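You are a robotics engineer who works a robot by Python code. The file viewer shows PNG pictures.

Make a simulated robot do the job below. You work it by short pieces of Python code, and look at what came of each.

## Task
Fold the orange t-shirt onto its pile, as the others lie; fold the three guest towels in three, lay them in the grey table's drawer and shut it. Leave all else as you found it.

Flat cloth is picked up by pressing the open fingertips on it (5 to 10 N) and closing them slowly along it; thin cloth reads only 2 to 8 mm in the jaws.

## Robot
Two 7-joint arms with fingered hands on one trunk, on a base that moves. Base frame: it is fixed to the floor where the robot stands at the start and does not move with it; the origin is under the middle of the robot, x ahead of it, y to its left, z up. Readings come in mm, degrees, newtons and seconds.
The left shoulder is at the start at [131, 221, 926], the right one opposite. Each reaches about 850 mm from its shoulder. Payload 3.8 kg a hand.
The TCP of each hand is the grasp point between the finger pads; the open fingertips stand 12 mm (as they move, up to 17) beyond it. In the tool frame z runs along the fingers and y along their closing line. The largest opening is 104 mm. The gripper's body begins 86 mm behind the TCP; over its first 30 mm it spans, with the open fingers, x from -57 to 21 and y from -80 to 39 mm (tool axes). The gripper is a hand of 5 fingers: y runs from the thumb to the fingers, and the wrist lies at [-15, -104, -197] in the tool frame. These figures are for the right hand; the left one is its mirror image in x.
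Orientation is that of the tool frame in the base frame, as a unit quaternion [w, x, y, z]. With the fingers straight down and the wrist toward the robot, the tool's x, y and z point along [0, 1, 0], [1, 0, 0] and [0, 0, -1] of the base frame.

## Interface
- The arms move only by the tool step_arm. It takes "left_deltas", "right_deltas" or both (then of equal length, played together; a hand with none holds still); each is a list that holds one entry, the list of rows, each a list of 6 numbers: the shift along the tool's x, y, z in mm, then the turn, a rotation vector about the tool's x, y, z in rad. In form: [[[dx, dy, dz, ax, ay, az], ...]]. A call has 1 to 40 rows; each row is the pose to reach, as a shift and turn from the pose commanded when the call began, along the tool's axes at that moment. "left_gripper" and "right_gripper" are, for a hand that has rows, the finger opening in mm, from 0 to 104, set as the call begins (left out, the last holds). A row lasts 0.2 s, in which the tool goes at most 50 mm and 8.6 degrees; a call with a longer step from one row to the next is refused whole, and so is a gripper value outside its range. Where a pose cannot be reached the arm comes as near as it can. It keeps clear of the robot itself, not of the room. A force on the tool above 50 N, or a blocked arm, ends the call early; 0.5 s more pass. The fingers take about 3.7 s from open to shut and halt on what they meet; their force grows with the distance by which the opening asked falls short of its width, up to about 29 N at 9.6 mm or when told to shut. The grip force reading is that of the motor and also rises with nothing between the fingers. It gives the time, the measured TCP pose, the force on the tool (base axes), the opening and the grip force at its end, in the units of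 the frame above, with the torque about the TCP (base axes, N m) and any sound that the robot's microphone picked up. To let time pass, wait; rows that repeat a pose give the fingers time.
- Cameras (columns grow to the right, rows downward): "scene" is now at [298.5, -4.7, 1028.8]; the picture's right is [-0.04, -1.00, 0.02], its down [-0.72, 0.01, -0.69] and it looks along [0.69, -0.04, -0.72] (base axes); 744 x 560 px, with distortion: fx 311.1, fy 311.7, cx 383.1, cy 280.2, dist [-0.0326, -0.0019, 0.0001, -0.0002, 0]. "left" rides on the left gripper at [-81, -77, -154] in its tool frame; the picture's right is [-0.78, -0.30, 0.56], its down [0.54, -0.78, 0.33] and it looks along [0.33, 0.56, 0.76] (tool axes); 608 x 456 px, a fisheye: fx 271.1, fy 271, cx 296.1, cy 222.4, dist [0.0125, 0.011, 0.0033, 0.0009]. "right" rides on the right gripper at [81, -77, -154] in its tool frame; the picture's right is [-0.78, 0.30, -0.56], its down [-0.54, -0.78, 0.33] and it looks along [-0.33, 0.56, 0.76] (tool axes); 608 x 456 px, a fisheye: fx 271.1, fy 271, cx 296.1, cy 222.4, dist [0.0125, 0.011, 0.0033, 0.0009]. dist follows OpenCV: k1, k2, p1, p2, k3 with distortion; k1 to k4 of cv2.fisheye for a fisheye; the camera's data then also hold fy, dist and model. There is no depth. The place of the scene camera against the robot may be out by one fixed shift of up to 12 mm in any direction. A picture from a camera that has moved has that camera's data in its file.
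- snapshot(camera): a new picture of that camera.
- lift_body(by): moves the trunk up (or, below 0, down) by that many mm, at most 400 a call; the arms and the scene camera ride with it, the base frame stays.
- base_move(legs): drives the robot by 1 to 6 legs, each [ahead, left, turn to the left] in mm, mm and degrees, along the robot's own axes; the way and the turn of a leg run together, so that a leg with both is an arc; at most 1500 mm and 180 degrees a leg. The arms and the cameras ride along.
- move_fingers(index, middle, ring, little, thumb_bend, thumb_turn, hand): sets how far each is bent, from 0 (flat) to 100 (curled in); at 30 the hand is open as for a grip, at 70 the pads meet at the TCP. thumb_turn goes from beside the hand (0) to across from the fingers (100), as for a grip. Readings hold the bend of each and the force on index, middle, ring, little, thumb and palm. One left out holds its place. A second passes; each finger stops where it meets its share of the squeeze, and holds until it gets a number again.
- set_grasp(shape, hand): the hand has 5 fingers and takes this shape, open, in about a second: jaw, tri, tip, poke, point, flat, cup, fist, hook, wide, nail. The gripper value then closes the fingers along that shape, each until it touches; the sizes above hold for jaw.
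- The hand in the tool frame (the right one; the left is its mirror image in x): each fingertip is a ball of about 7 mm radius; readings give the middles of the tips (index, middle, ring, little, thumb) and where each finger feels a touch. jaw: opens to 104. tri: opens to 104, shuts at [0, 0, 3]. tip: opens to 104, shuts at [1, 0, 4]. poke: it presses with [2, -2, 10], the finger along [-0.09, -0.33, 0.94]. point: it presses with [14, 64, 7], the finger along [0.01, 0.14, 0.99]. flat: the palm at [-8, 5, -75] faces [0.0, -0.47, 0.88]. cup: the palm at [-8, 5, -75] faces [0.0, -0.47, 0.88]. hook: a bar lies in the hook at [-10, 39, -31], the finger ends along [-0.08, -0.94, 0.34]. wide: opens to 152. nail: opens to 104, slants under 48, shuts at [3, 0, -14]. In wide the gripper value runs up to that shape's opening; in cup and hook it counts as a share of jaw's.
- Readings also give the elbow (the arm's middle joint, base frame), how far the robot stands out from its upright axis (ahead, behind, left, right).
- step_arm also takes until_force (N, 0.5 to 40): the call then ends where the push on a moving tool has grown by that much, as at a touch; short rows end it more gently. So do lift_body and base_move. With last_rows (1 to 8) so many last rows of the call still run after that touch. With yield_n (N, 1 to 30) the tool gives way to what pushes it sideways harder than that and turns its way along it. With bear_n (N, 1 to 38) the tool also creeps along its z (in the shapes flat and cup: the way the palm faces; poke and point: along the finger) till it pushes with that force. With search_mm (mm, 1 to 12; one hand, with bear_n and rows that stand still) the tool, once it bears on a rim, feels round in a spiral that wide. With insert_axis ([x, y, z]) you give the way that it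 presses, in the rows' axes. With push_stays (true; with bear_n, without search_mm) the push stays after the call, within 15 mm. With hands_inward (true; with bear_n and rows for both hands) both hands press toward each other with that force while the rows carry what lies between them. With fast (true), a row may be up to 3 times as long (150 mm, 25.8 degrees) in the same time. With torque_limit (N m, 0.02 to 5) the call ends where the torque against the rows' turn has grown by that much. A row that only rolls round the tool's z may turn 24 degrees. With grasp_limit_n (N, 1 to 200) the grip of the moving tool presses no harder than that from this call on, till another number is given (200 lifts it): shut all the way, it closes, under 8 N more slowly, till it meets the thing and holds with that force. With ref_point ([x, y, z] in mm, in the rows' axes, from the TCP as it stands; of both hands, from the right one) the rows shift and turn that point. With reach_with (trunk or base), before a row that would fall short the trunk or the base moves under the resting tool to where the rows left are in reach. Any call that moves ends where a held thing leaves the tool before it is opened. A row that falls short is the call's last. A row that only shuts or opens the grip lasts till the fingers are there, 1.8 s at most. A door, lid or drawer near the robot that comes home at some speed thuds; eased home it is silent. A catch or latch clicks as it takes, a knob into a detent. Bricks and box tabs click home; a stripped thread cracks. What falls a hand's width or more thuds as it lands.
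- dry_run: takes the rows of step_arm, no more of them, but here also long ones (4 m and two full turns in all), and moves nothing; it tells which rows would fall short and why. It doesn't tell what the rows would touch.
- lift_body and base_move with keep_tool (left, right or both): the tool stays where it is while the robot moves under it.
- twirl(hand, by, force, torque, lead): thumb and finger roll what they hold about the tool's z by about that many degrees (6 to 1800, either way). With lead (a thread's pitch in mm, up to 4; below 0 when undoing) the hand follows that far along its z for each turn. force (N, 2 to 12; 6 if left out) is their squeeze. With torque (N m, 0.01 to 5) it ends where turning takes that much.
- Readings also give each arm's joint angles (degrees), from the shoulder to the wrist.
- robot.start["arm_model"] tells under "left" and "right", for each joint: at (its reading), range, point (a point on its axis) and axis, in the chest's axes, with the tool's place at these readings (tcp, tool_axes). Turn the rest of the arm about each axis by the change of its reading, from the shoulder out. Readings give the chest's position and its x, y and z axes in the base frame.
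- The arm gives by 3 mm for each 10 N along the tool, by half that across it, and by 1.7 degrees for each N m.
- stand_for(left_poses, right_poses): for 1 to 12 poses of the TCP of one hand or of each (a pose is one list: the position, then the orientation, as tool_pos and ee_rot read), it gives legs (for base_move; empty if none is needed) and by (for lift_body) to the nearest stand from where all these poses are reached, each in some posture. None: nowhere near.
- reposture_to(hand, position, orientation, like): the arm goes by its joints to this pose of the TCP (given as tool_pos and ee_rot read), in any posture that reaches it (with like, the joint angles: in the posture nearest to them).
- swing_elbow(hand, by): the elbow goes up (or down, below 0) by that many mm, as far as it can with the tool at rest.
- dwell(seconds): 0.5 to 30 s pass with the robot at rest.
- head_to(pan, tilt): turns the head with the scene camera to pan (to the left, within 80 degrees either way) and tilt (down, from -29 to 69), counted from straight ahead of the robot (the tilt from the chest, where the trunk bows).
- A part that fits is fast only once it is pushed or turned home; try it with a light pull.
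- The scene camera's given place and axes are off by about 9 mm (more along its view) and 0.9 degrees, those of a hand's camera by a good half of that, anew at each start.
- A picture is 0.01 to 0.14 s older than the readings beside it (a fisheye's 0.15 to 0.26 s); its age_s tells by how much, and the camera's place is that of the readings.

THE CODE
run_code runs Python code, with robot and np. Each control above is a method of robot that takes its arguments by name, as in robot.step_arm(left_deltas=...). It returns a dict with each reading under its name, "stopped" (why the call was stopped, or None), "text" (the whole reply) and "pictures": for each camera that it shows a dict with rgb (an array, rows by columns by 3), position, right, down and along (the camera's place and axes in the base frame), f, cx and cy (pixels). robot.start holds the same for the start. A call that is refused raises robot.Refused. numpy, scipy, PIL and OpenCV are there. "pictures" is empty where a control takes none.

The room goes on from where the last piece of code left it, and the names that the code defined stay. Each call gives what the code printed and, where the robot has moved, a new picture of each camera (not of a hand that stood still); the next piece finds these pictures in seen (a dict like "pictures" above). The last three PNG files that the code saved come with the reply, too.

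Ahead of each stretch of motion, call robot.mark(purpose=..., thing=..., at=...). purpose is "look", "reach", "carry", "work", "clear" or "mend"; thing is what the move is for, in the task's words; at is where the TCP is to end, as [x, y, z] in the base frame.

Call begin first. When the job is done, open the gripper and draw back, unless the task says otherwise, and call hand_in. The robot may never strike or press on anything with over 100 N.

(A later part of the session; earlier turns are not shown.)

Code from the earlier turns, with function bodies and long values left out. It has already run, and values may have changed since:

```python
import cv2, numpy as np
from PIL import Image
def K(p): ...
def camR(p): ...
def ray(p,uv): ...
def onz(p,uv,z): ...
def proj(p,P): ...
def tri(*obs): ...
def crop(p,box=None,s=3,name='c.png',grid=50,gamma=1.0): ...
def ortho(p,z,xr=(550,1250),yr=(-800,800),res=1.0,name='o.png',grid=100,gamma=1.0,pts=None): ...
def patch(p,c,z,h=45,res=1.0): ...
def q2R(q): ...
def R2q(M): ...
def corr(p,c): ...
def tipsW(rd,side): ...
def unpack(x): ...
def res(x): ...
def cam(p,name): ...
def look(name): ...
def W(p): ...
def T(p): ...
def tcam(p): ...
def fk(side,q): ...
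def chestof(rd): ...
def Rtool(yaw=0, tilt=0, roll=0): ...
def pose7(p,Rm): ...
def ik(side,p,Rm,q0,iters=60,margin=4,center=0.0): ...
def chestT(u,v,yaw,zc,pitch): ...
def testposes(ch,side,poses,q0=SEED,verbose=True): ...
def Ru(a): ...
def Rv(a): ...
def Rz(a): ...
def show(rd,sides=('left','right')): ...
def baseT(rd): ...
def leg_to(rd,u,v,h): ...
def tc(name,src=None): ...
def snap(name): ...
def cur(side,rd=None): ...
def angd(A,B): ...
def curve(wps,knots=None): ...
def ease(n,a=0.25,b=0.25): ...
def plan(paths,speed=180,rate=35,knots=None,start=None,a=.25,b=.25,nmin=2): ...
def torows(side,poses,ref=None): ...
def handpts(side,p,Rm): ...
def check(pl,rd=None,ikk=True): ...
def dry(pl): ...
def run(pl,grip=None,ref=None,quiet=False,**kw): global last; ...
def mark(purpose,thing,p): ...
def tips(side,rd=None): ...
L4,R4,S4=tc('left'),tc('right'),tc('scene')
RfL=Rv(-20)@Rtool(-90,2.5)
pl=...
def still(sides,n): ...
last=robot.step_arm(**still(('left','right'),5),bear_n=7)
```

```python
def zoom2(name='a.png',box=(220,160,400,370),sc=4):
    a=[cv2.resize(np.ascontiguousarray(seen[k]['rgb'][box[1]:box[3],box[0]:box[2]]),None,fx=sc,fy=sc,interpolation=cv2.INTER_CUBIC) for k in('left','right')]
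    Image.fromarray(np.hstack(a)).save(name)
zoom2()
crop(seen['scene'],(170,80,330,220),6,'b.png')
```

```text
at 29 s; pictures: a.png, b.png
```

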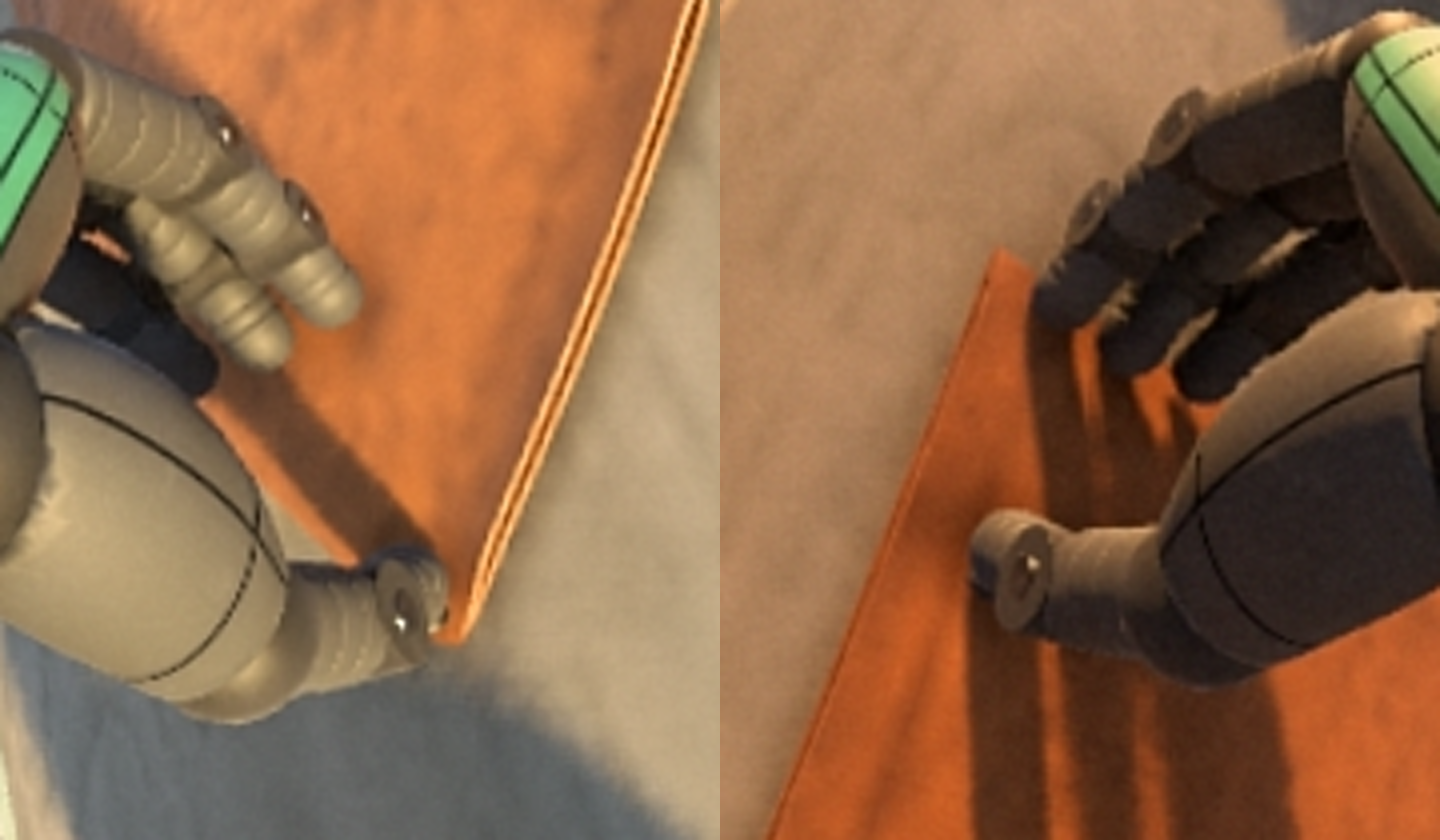

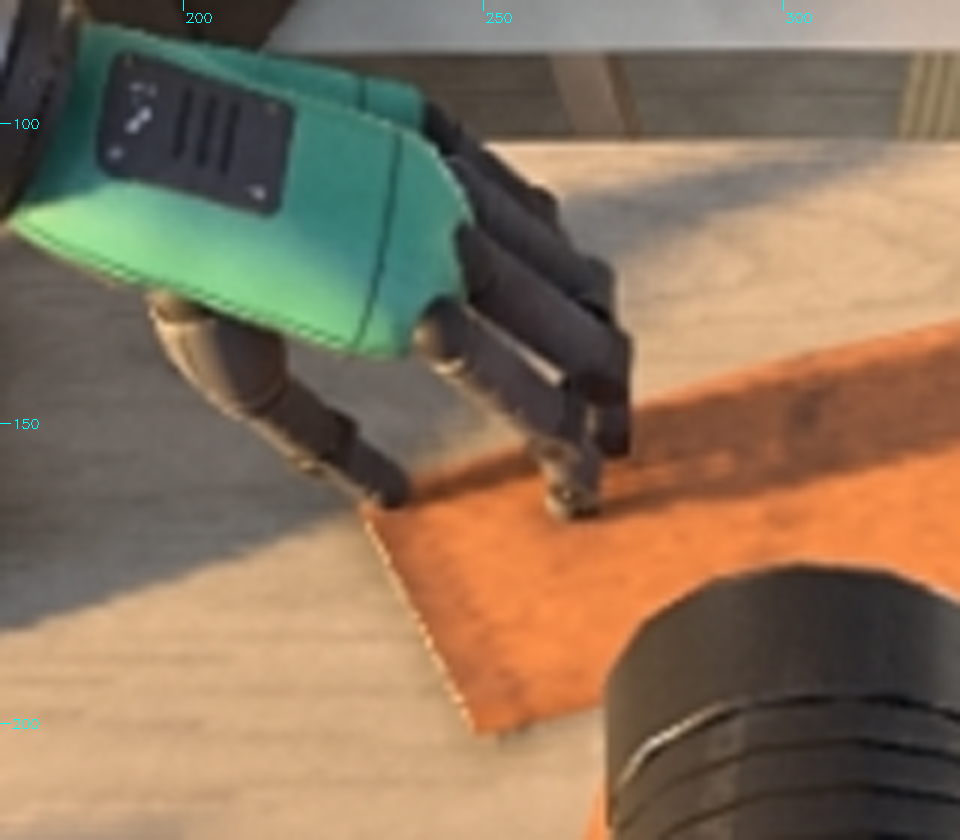

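```python
x=robot.snapshot(camera='left');print(x['text']);print([k for k in x])
print(open('now.json').read()[:600])
```

```text
taken
['stopped', 'text', 'taken', 'pictures']
{"scene": "pics/030_scene", "right": "pics/030_right", "left": "pics/030_left"}
at 29 s; pictures: none, as the robot has not moved
```

```python
def pinchrows(shift,w,n=None,dz=1.0,ax=0.026):
    m=w/28/.2
    n=n or int(np.ceil(m))+2
    return [[0.,float(shift*min(1,(i+1)/m)),dz,ax*min(1,(i+1)/2),0.,0.] for i in range(n)]
mark("work","orange t-shirt, pinch left side",(443,220,14))
last=robot.step_arm(left_deltas=[pinchrows(18,44,10)],right_deltas=[pinchrows(-14,36,10)],left_gripper=0,right_gripper=0,bear_n=8);show(last)
print(tips('left'),tips('right'),last['left_moment'],last['right_moment'])
```

```text
t 31.0 stopped None base [445.4, 79.0, -4.0] trunk [-162.0, 295.0] chest [-181.    -2.2  285.8] pitch 12.9 out [700.0, 370.0, 470.0, 350.0]
  left [444.4 220.6  19.1] F [-0.2  1.6 10.8] w 0.0 g 28.7 ff [1.9, 0.0, 0.0, 0.1, 0.1, 0.1] q [ 75  43 -54  68  98 -69 -84] elb [ 72 400 183]
  right [ 83.9 133.5  14.5] F [ 2.  -0.3  6.2] w 0.0 g 29.2 ff [0.1, 0.0, 0.0, 0.1, 0.1, 0.0] q [ 86  19 -89 121  67 -60  12] elb [ 133 -293  196]
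[[440.4 212.9  12.3]
 [457.9 219.3  19.1]
 [470.5 221.1  27.1]
 [479.8 218.3  44.8]
 [445.9 225.6  15.5]] [[ 79.1 139.5   9.2]
 [ 96.9 134.9  10.4]
 [111.3 133.7  14.1]
 [127.  137.1  27.3]
 [ 85.4 126.8  12. ]] [-0.07, -0.03, 0.04] [0.02, -0.01, 0.0]
at 31 s; pictures: scene, right, left
```

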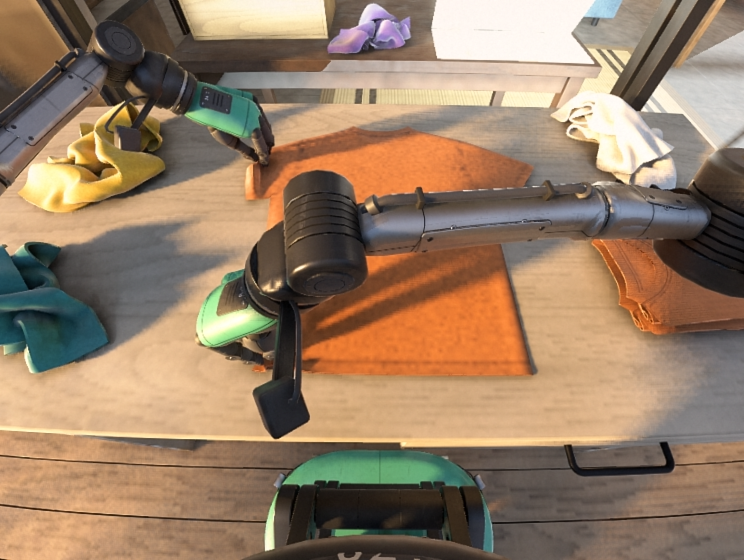

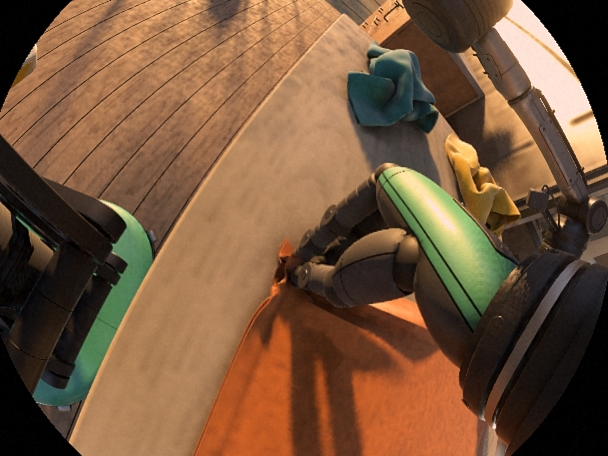

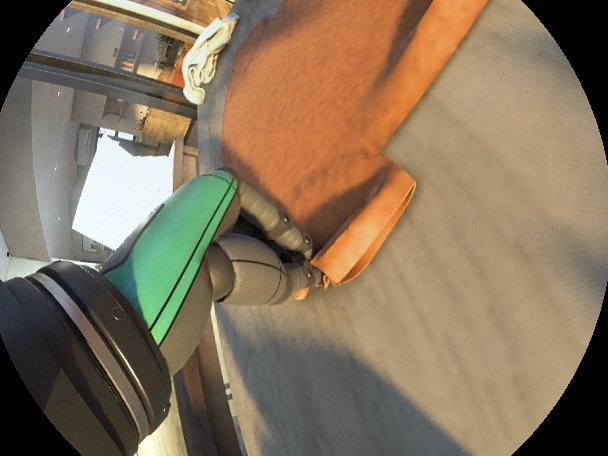

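```python
zoom2(box=(230,150,430,340),sc=3.7)
crop(seen['scene'],(200,100,320,220),7,'b.png')
```

```text
at 31 s; pictures: a.png, b.png
```

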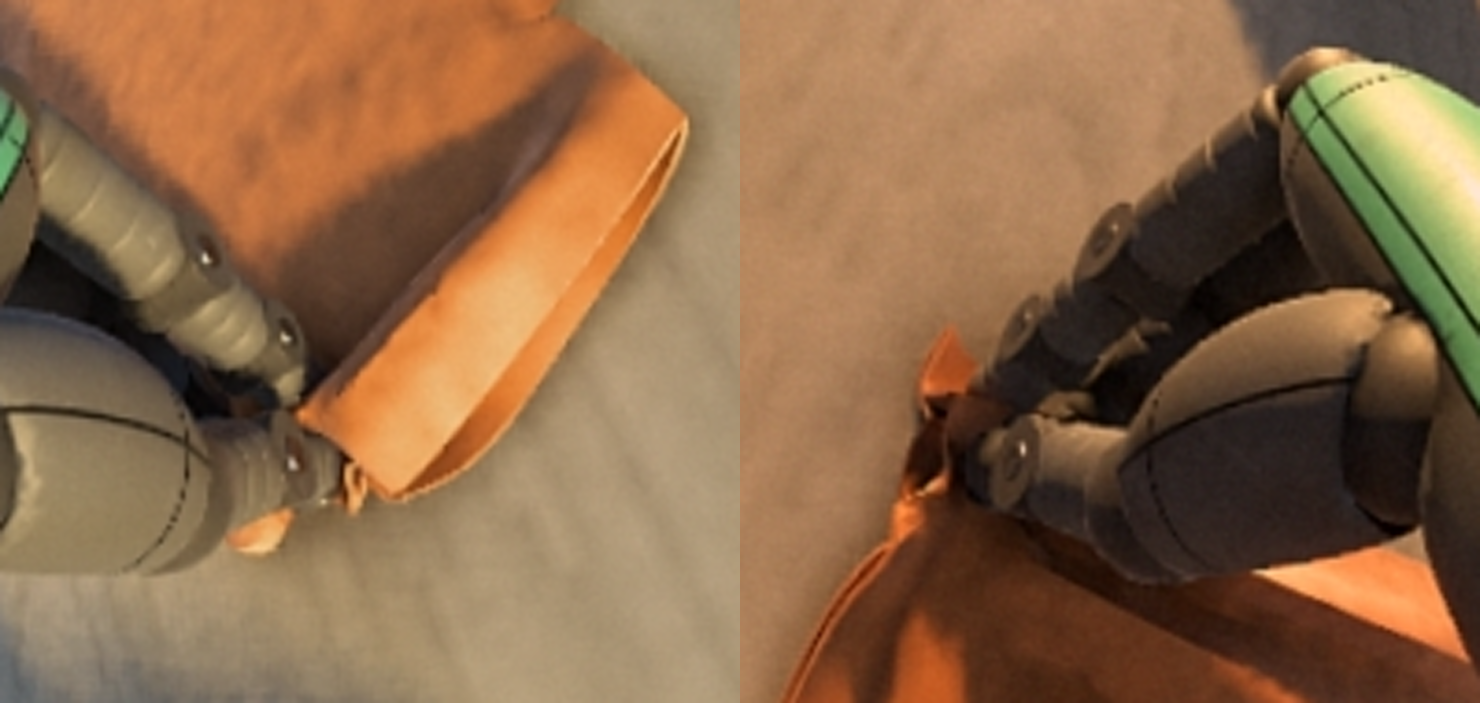

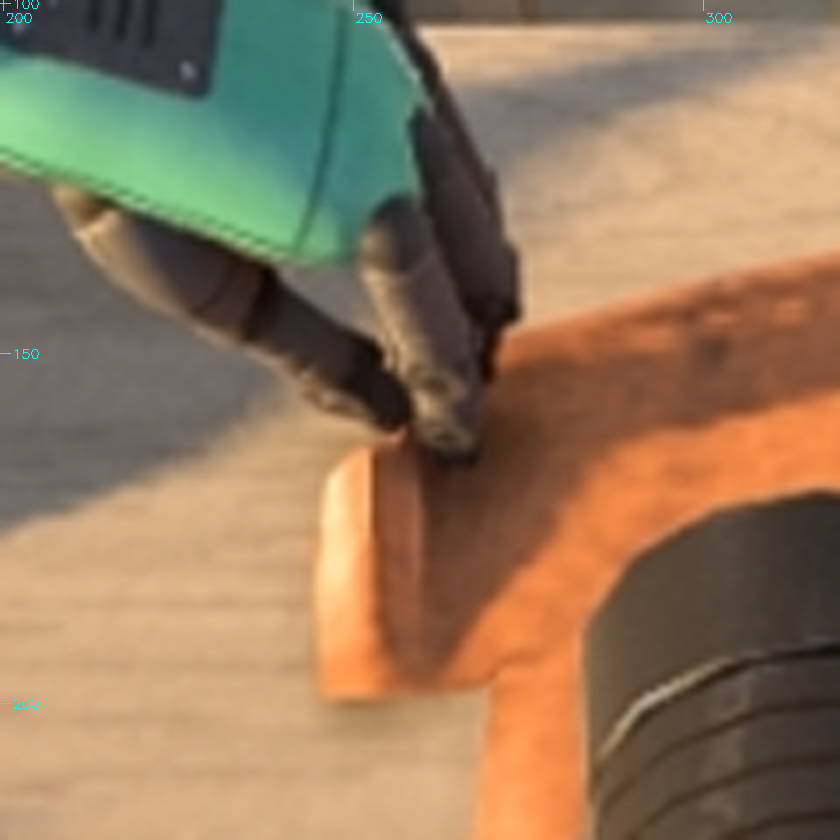

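```python
pL,RL=cur('left');pR,RR=cur('right')
pl=plan({'left':[((444,190,68),Ru(7)@RL),((444,110,112),Ru(20)@RL)],
         'right':[((84,126,32),Ru(6)@RR),((84,101,46),Ru(18)@RR)]},speed=110,rate=25,knots=[0,1,2.3])
check(pl)
mark("work","orange t-shirt, fold left side in",(444,-19,35))
run(pl)
```

```text
left rows 11 body zmin 64 ikerr 0 elbow zmin 186 qend [ 93  27 -66  71  80 -81 -60]
right rows 11 body zmin 65 ikerr 0 elbow zmin 182 qend [ 80  39 -84 133  67 -42   4]
t 34.1 stopped None base [445.4, 79.0, -4.0] trunk [-162.0, 295.0] chest [-179.3   -1.9  286.1] pitch 13.0 out [700.0, 370.0, 410.0, 440.0]
  left [444.9 110.2 104.2] F [-0.2  0.2  0. ] w 0.0 g 13.1 ff [0.0, 0.0, 0.1, 0.1, 0.0, 0.1] q [ 93  27 -66  71  79 -81 -60] elb [130 328 241]
  right [ 83.9 100.6  42.2] F [0.4 0.  0. ] w 0.0 g 29.3 ff [0.0, 0.0, 0.0, 0.1, 0.0, 0.1] q [ 79  39 -84 133  67 -42   3] elb [  84 -384  179]
   left off [ 0.9  0.2 -7.8] ang 0.5
   right off [-0.1 -0.4 -3.8] ang 0.5
["left joints allow a turn about the tool's z of: [50.0, -150.0]", "right joints allow a turn about the tool's z of: [90.0, -200.0]"]
at 34 s; pictures: scene, right, left
```

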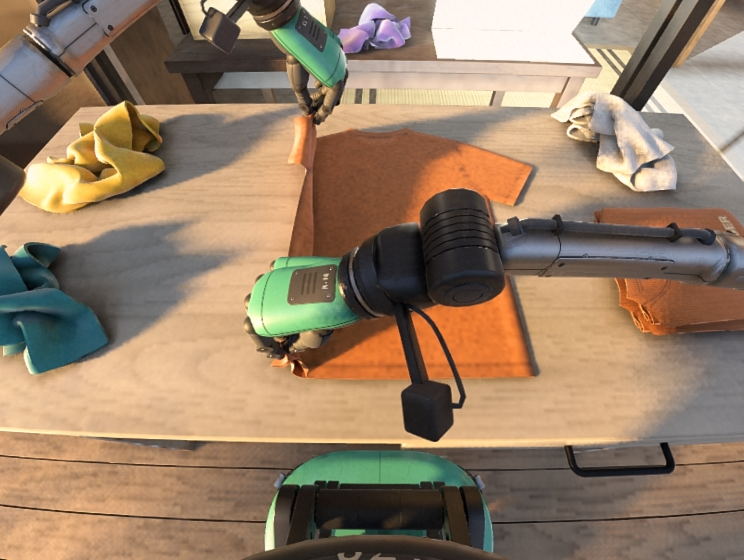

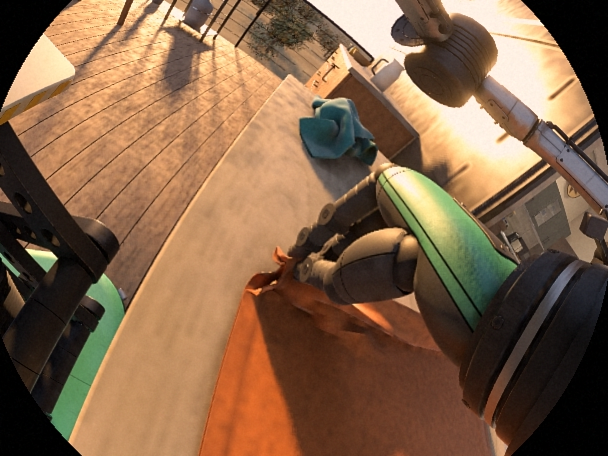

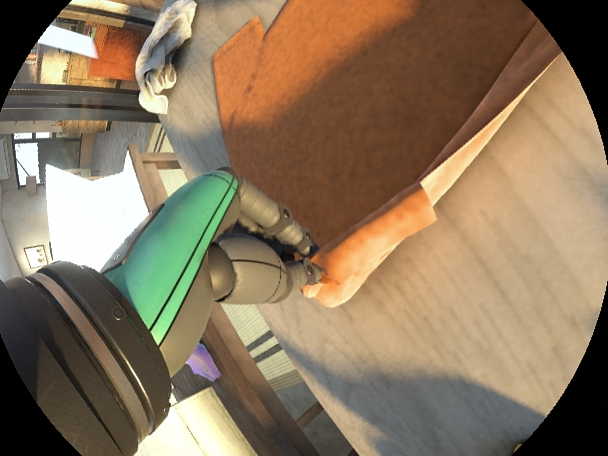

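```python
crop(seen['scene'],(230,90,430,400),3.5,'a.png')
crop(seen['right'],(210,200,460,400),5,'b.png',gamma=.7)
crop(seen['left'],(280,30,580,330),4,'c.png')
S5=tc('scene');print(onz(S5,[(308,378),(534,375),(292,376)],2))
```

```text
[[  63.3   84.5    2. ]
 [  67.7 -184.     2. ]
 [  65.4  103.7    2. ]]
at 34 s; pictures: a.png, b.png, c.png
```

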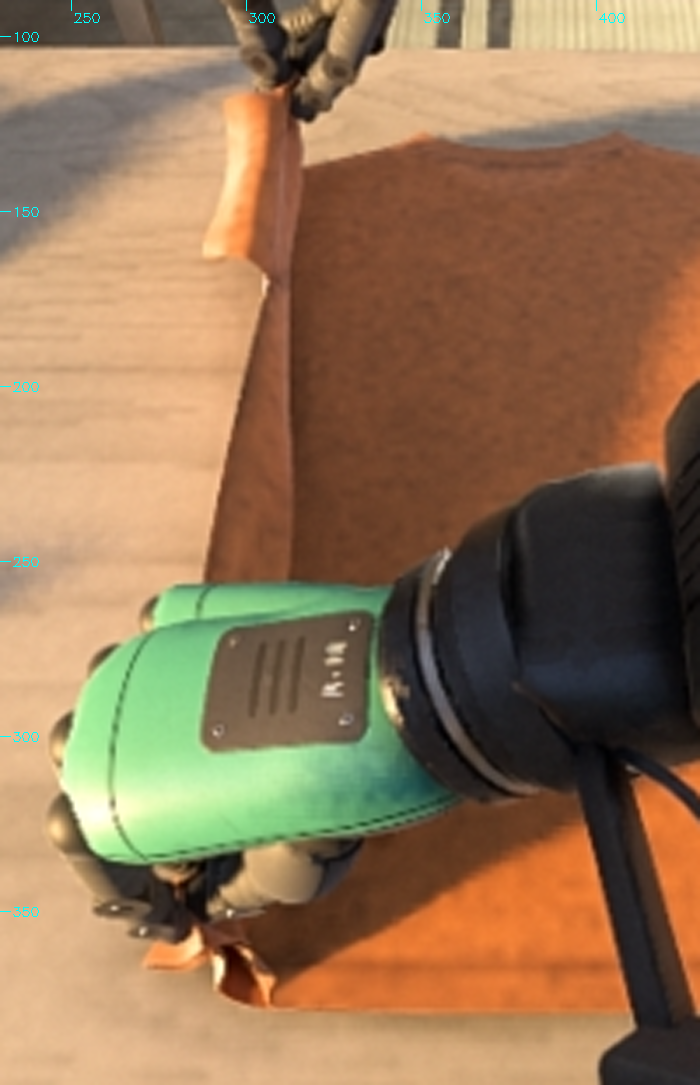

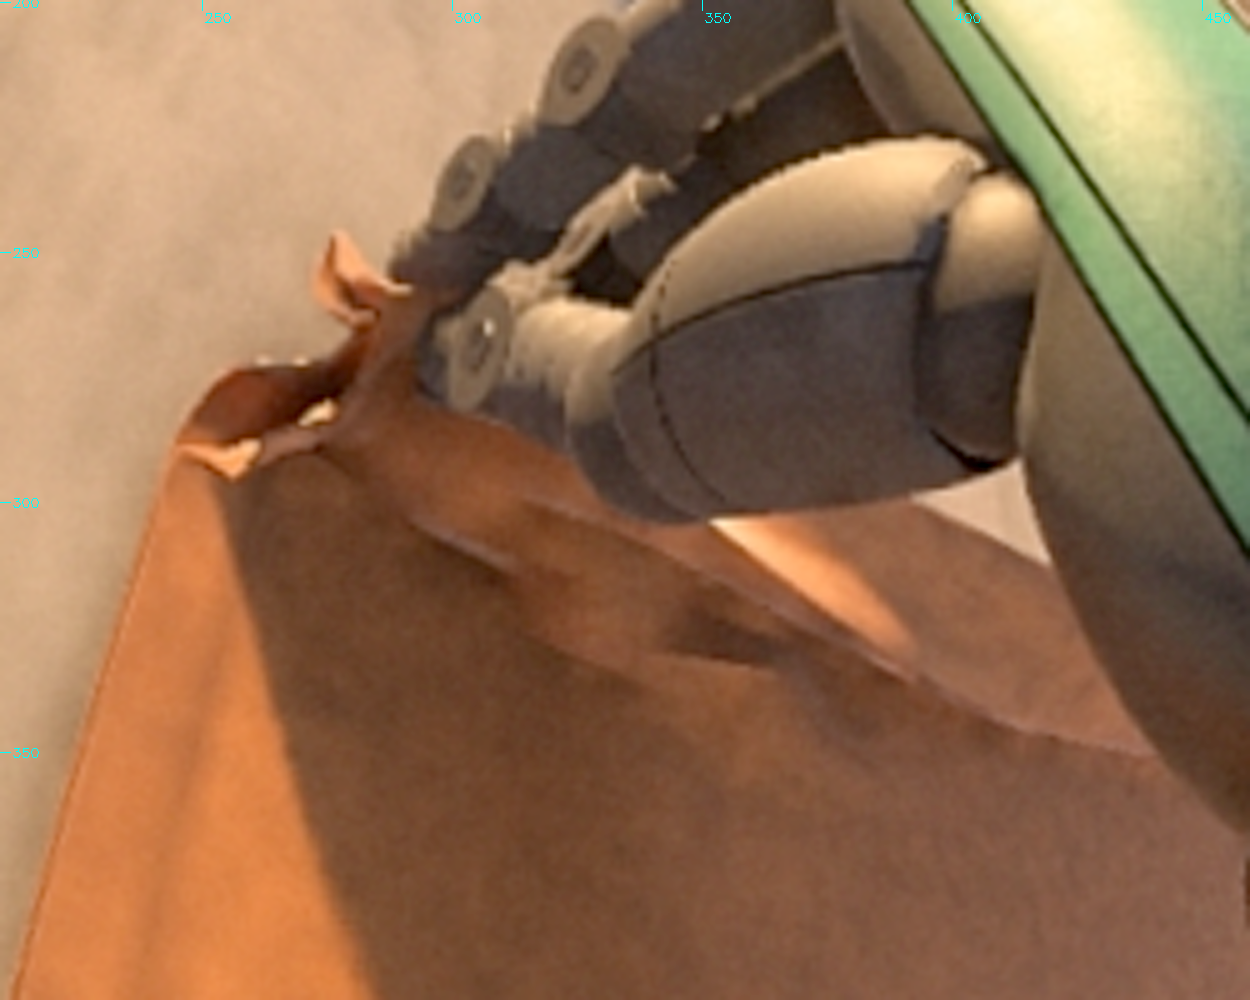

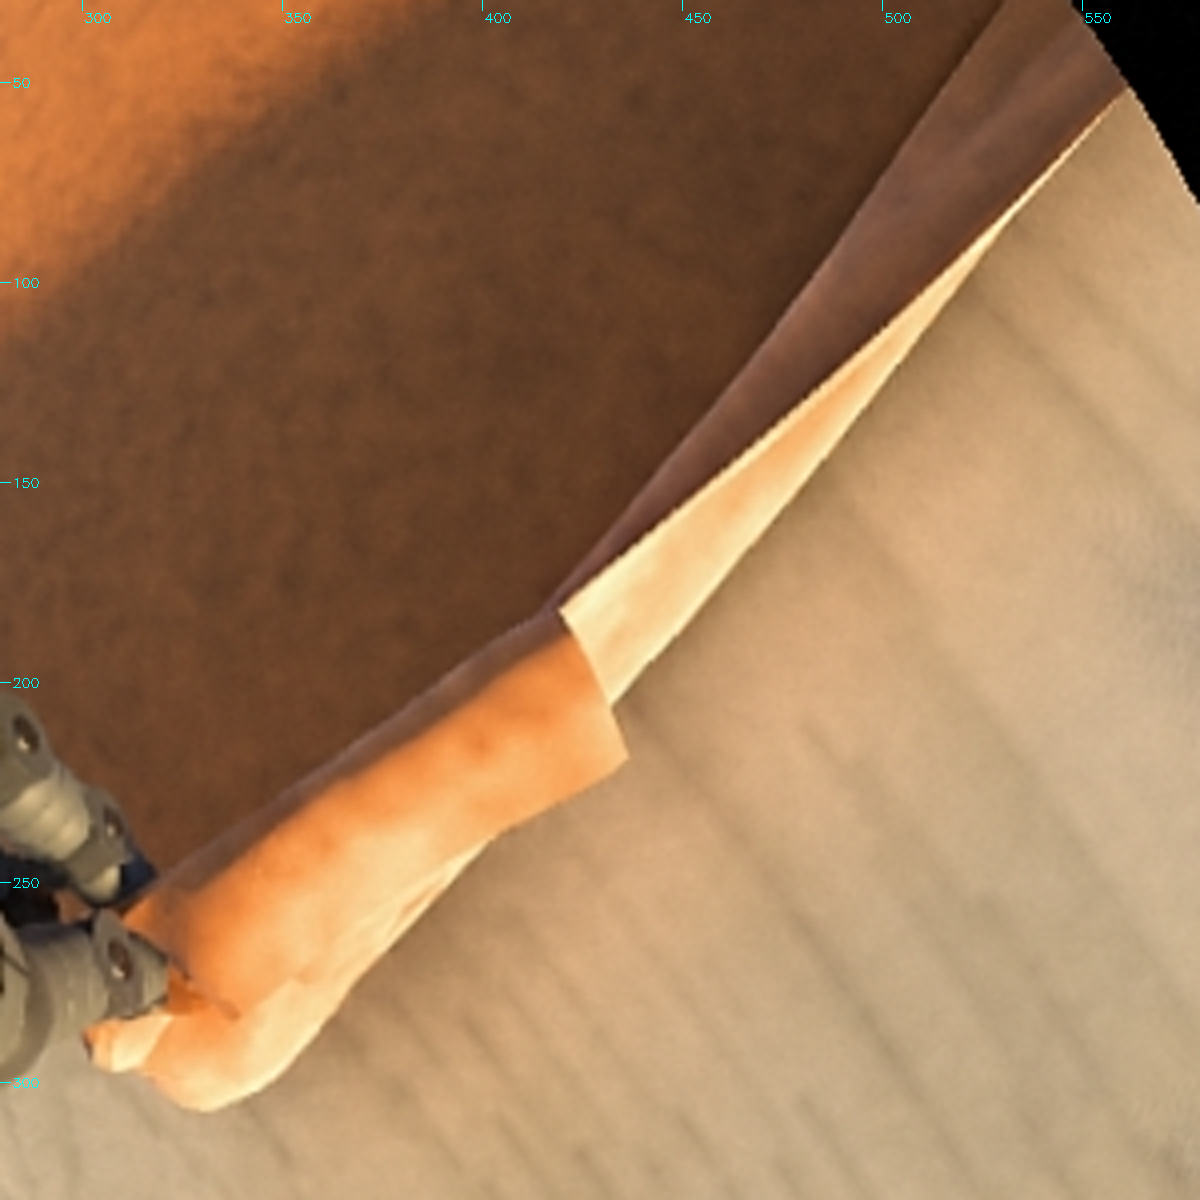

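```python
pl=plan({'left':[((444,40,88),Ru(36)@RL),((444,-18,34),Ru(50)@RL)],
         'right':[((84,79,40),Ru(30)@RR),((84,61,28),Ru(40)@RR)]},speed=110,rate=25,knots=[0,1,2])
check(pl);dry(pl)
run(pl)
```

```text
left rows 10 body zmin 12 ikerr 0 elbow zmin 242 qend [ 97 -16 -84  27  63 -83 -60]
right rows 10 body zmin 25 ikerr 0 elbow zmin 162 qend [ 62  58 -83 134 108 -16 -55]
every row is in reach
left fingertips at the last pose, as now bent (base frame): [[1095.0, 18.0, 822.0], [1113.0, 17.0, 833.0], [1126.0, 10.0, 840.0], [1135.0, -5.0, 850.0], [1100.0, 25.0, 834.0]]
right fingertips at the last pose, as now bent (base frame): [[741.0, 131.0, 827.0], [761.0, 126.0, 826.0], [774.0, 121.0, 827.0], [790.0, 114.0, 838.0], [748.0, 121.0, 823.0]]
t 36.9 stopped None base [445.4, 79.0, -4.0] trunk [-162.0, 295.0] chest [-179.2   -1.9  285.6] pitch 13.0 out [700.0, 370.0, 330.0, 510.0]
  left [443.2 -18.5  34.8] F [-0.2  0.3  0.1] w 0.0 g 13.4 ff [0.0, 0.0, 0.0, 0.0, 0.0, 0.0] q [ 98 -15 -87  29  66 -83 -59] elb [134 114 255]
  right [84.2 61.1 27.9] F [ 0.4 -0.1  0. ] w 0.0 g 28.9 ff [0.0, 0.0, 0.0, 0.0, 0.1, 0.0] q [ 62  58 -83 134 106 -16 -53] elb [  -3 -454  162]
   left off [-0.8 -0.5  0.8] ang 0.3
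   right off [ 0.2  0.1 -0.1] ang 0.4
["left joints allow a turn about the tool's z of: [0.0, -130.0]", "right joints allow a turn about the tool's z of: [0.0, -230.0]"]
at 37 s; pictures: scene, right, left
```

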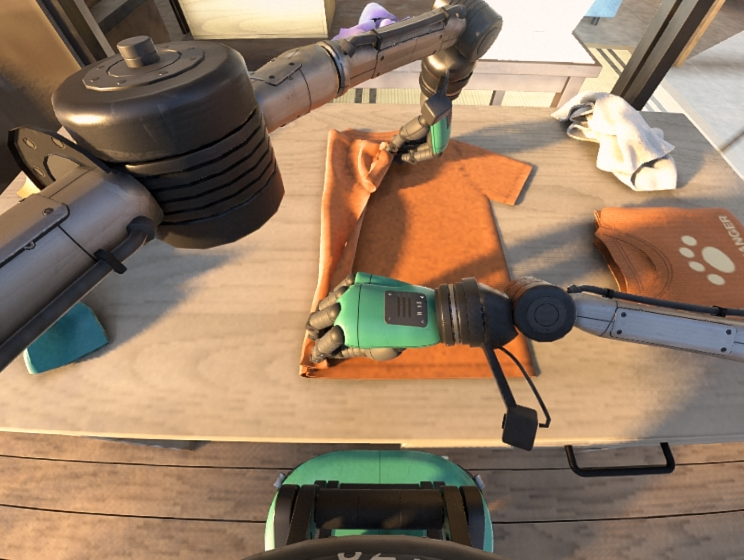

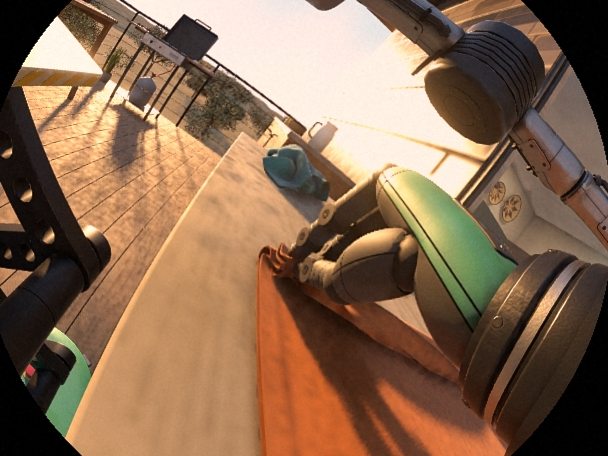

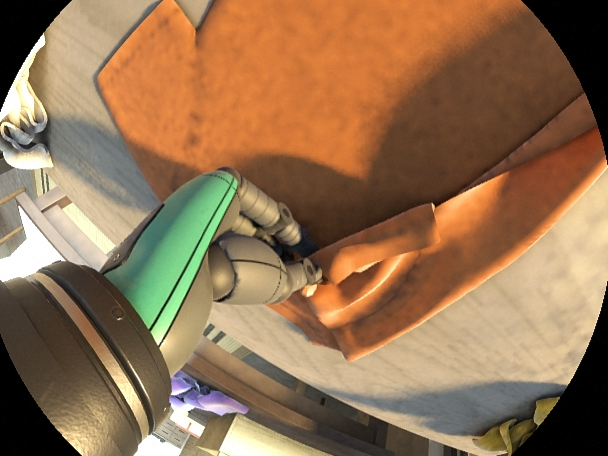

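```python
def omap(name='a.png',c='scene',z=6,xr=(0,640),yr=(-340,340),res=.7,grid=50,p=None,**k):
    return ortho(p or tc(c),z,xr=xr,yr=yr,res=res,name=name,grid=grid,**k)
omap()
crop(seen['scene'],(280,110,460,390),4,'b.png')
```

```text
at 37 s; pictures: a.png, b.png
```

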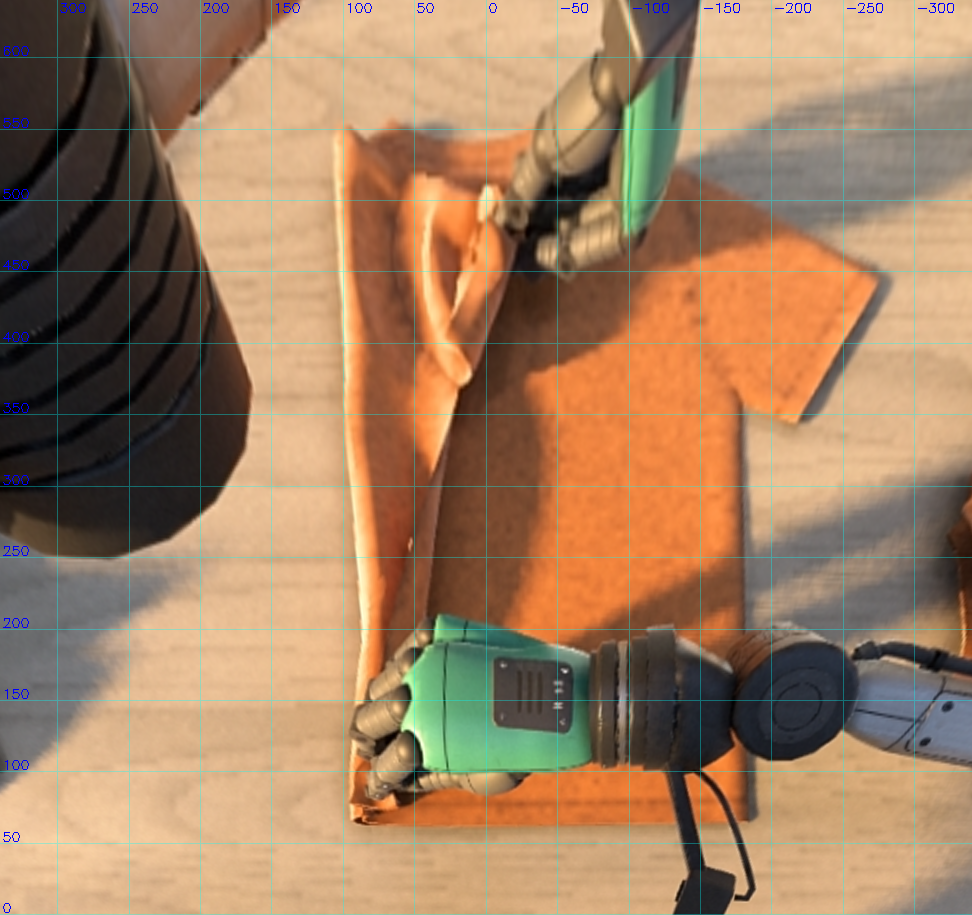

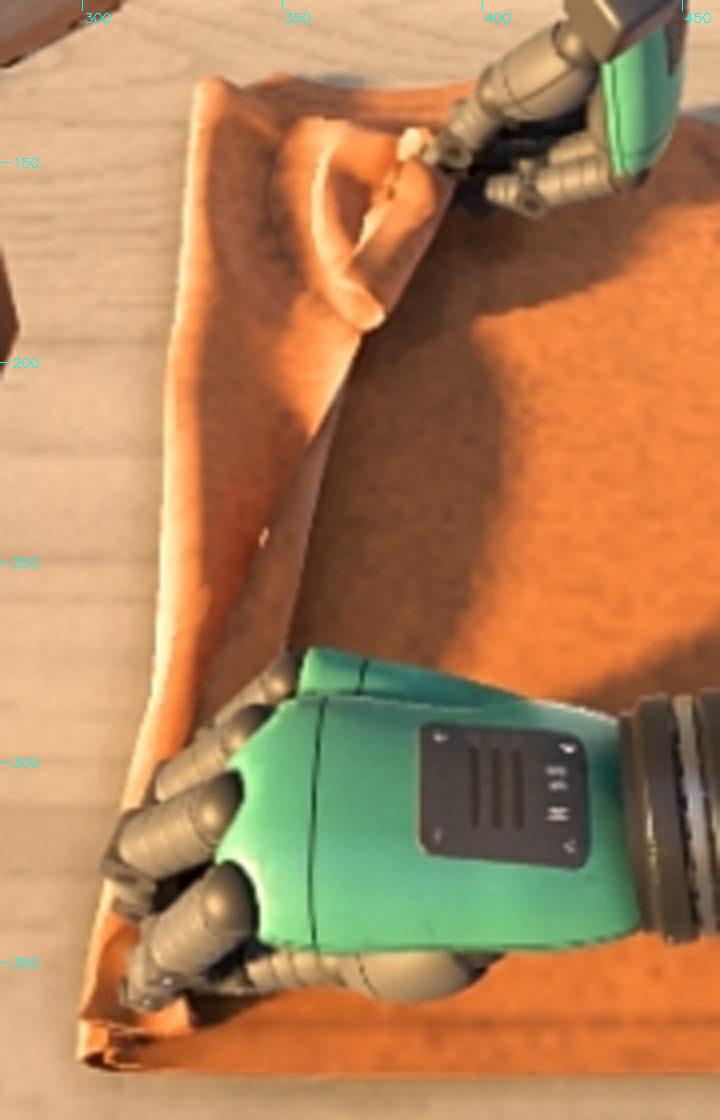

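```python
pL,RL2=cur('left');pR,RR2=cur('right')
pl=plan({'left':[(pL+[0,-2,5],RL2),(pL+[-8,-26,14],RL2)],
         'right':[(pR+[0,-1,1],RR2),(pR+[0,-28,3],Ru(-8)@RR2)]},speed=40,rate=25,knots=[0,1,2],nmin=9)
check(pl);dry(pl)
mark("clear","orange t-shirt, let go of left flap",pl['left'][-1][0])
run(pl,grip={'left':26,'right':26})
omap()
```

```text
left rows 11 body zmin 13 ikerr 0 elbow zmin 255 qend [100 -22 -88  21  68 -83 -60]
right rows 11 body zmin 25 ikerr 0 elbow zmin 161 qend [ 72  62 -87 138  95 -21 -37]
every row is in reach
left fingertips at the last pose, as now bent (base frame): [[1086.0, -8.0, 836.0], [1104.0, -8.0, 847.0], [1116.0, -15.0, 854.0], [1125.0, -30.0, 864.0], [1091.0, -1.0, 848.0]]
right fingertips at the last pose, as now bent (base frame): [[739.0, 103.0, 829.0], [759.0, 98.0, 828.0], [773.0, 93.0, 830.0], [788.0, 87.0, 842.0], [746.0, 93.0, 826.0]]
t 41.1 stopped None base [445.4, 79.0, -4.0] trunk [-162.0, 295.0] chest [-179.1   -1.7  285.3] pitch 13.1 out [690.0, 370.0, 330.0, 520.0]
  left [435.3 -44.   48.5] F [-0.1 -0.1  0. ] w 26.2 g 0.0 ff [0.0, 0.0, 0.1, 0.1, 0.0, 0.0] q [100 -22 -86  20  66 -84 -61] elb [119  80 263]
  right [84.2 34.  30.9] F [-0.2 -0.1  0.1] w 25.6 g 0.2 ff [0.1, 0.0, 0.0, 0.1, 0.1, 0.0] q [ 73  62 -88 138  96 -20 -38] elb [  -1 -467  195]
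   left off [ 0.1  0.5 -0.3] ang 0.0
   right off [-0.   0.9  0. ] ang 0.3
["left joints allow a turn about the tool's z of: [0.0, -120.0]", "right joints allow a turn about the tool's z of: [0.0, -110.0]"]
at 41 s; pictures: scene, right, left, a.png
```

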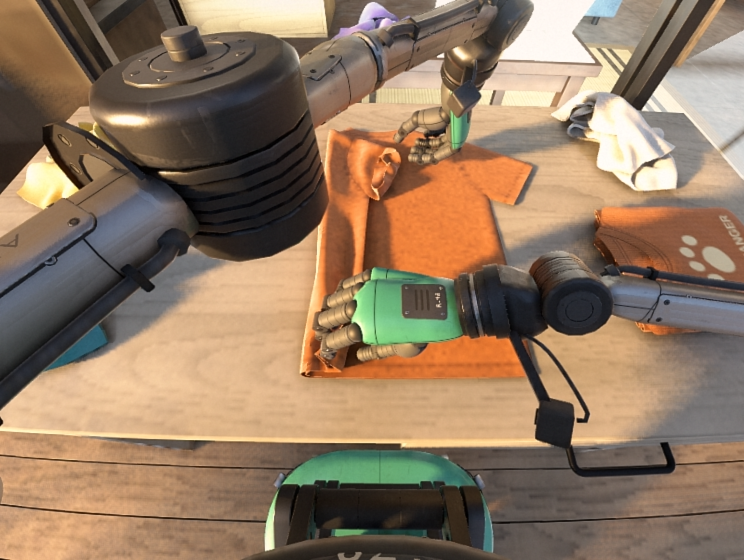

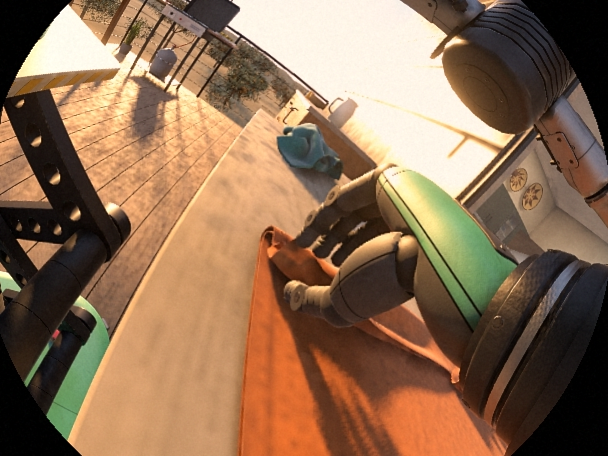

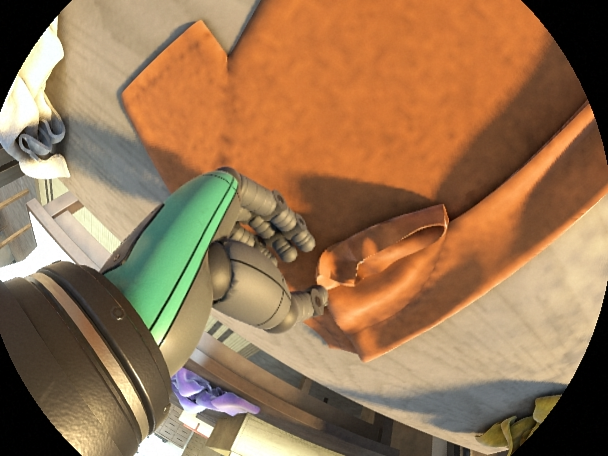

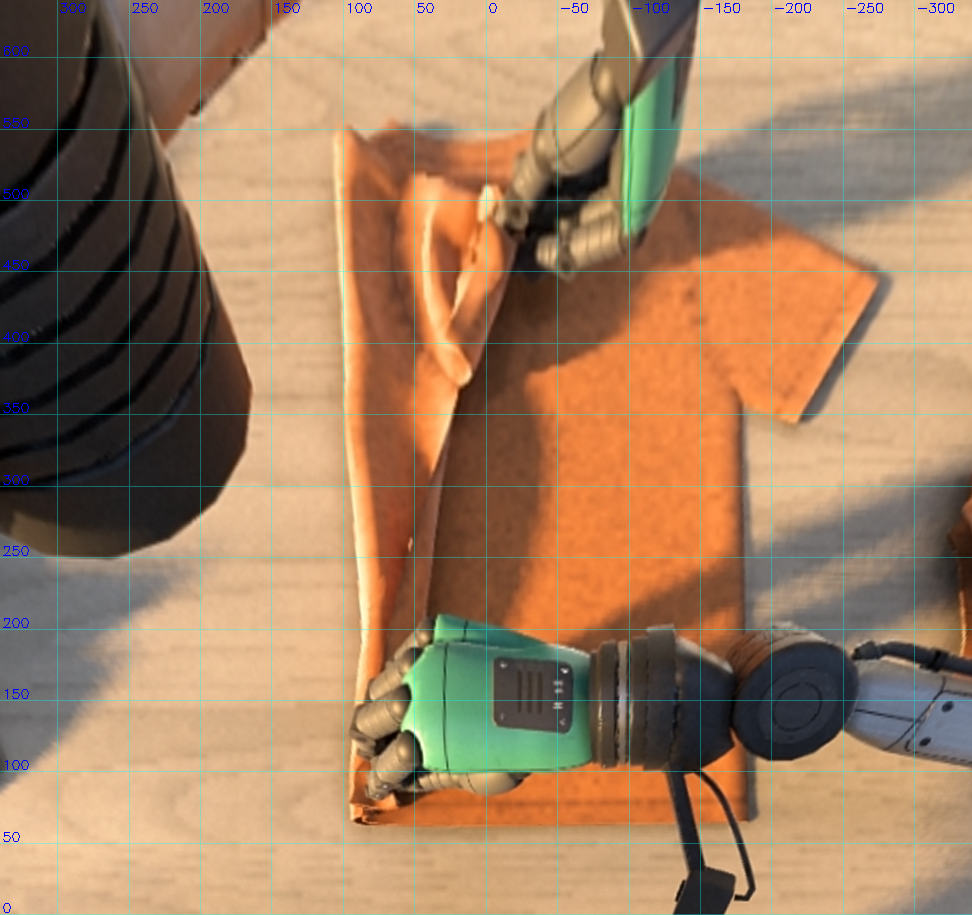

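```python
omap()
crop(seen['left'],(270,170,490,380),5,'b.png')
crop(seen['right'],(230,190,470,400),5,'c.png',gamma=.75)
```

```text
at 41 s; pictures: a.png, b.png, c.png
```

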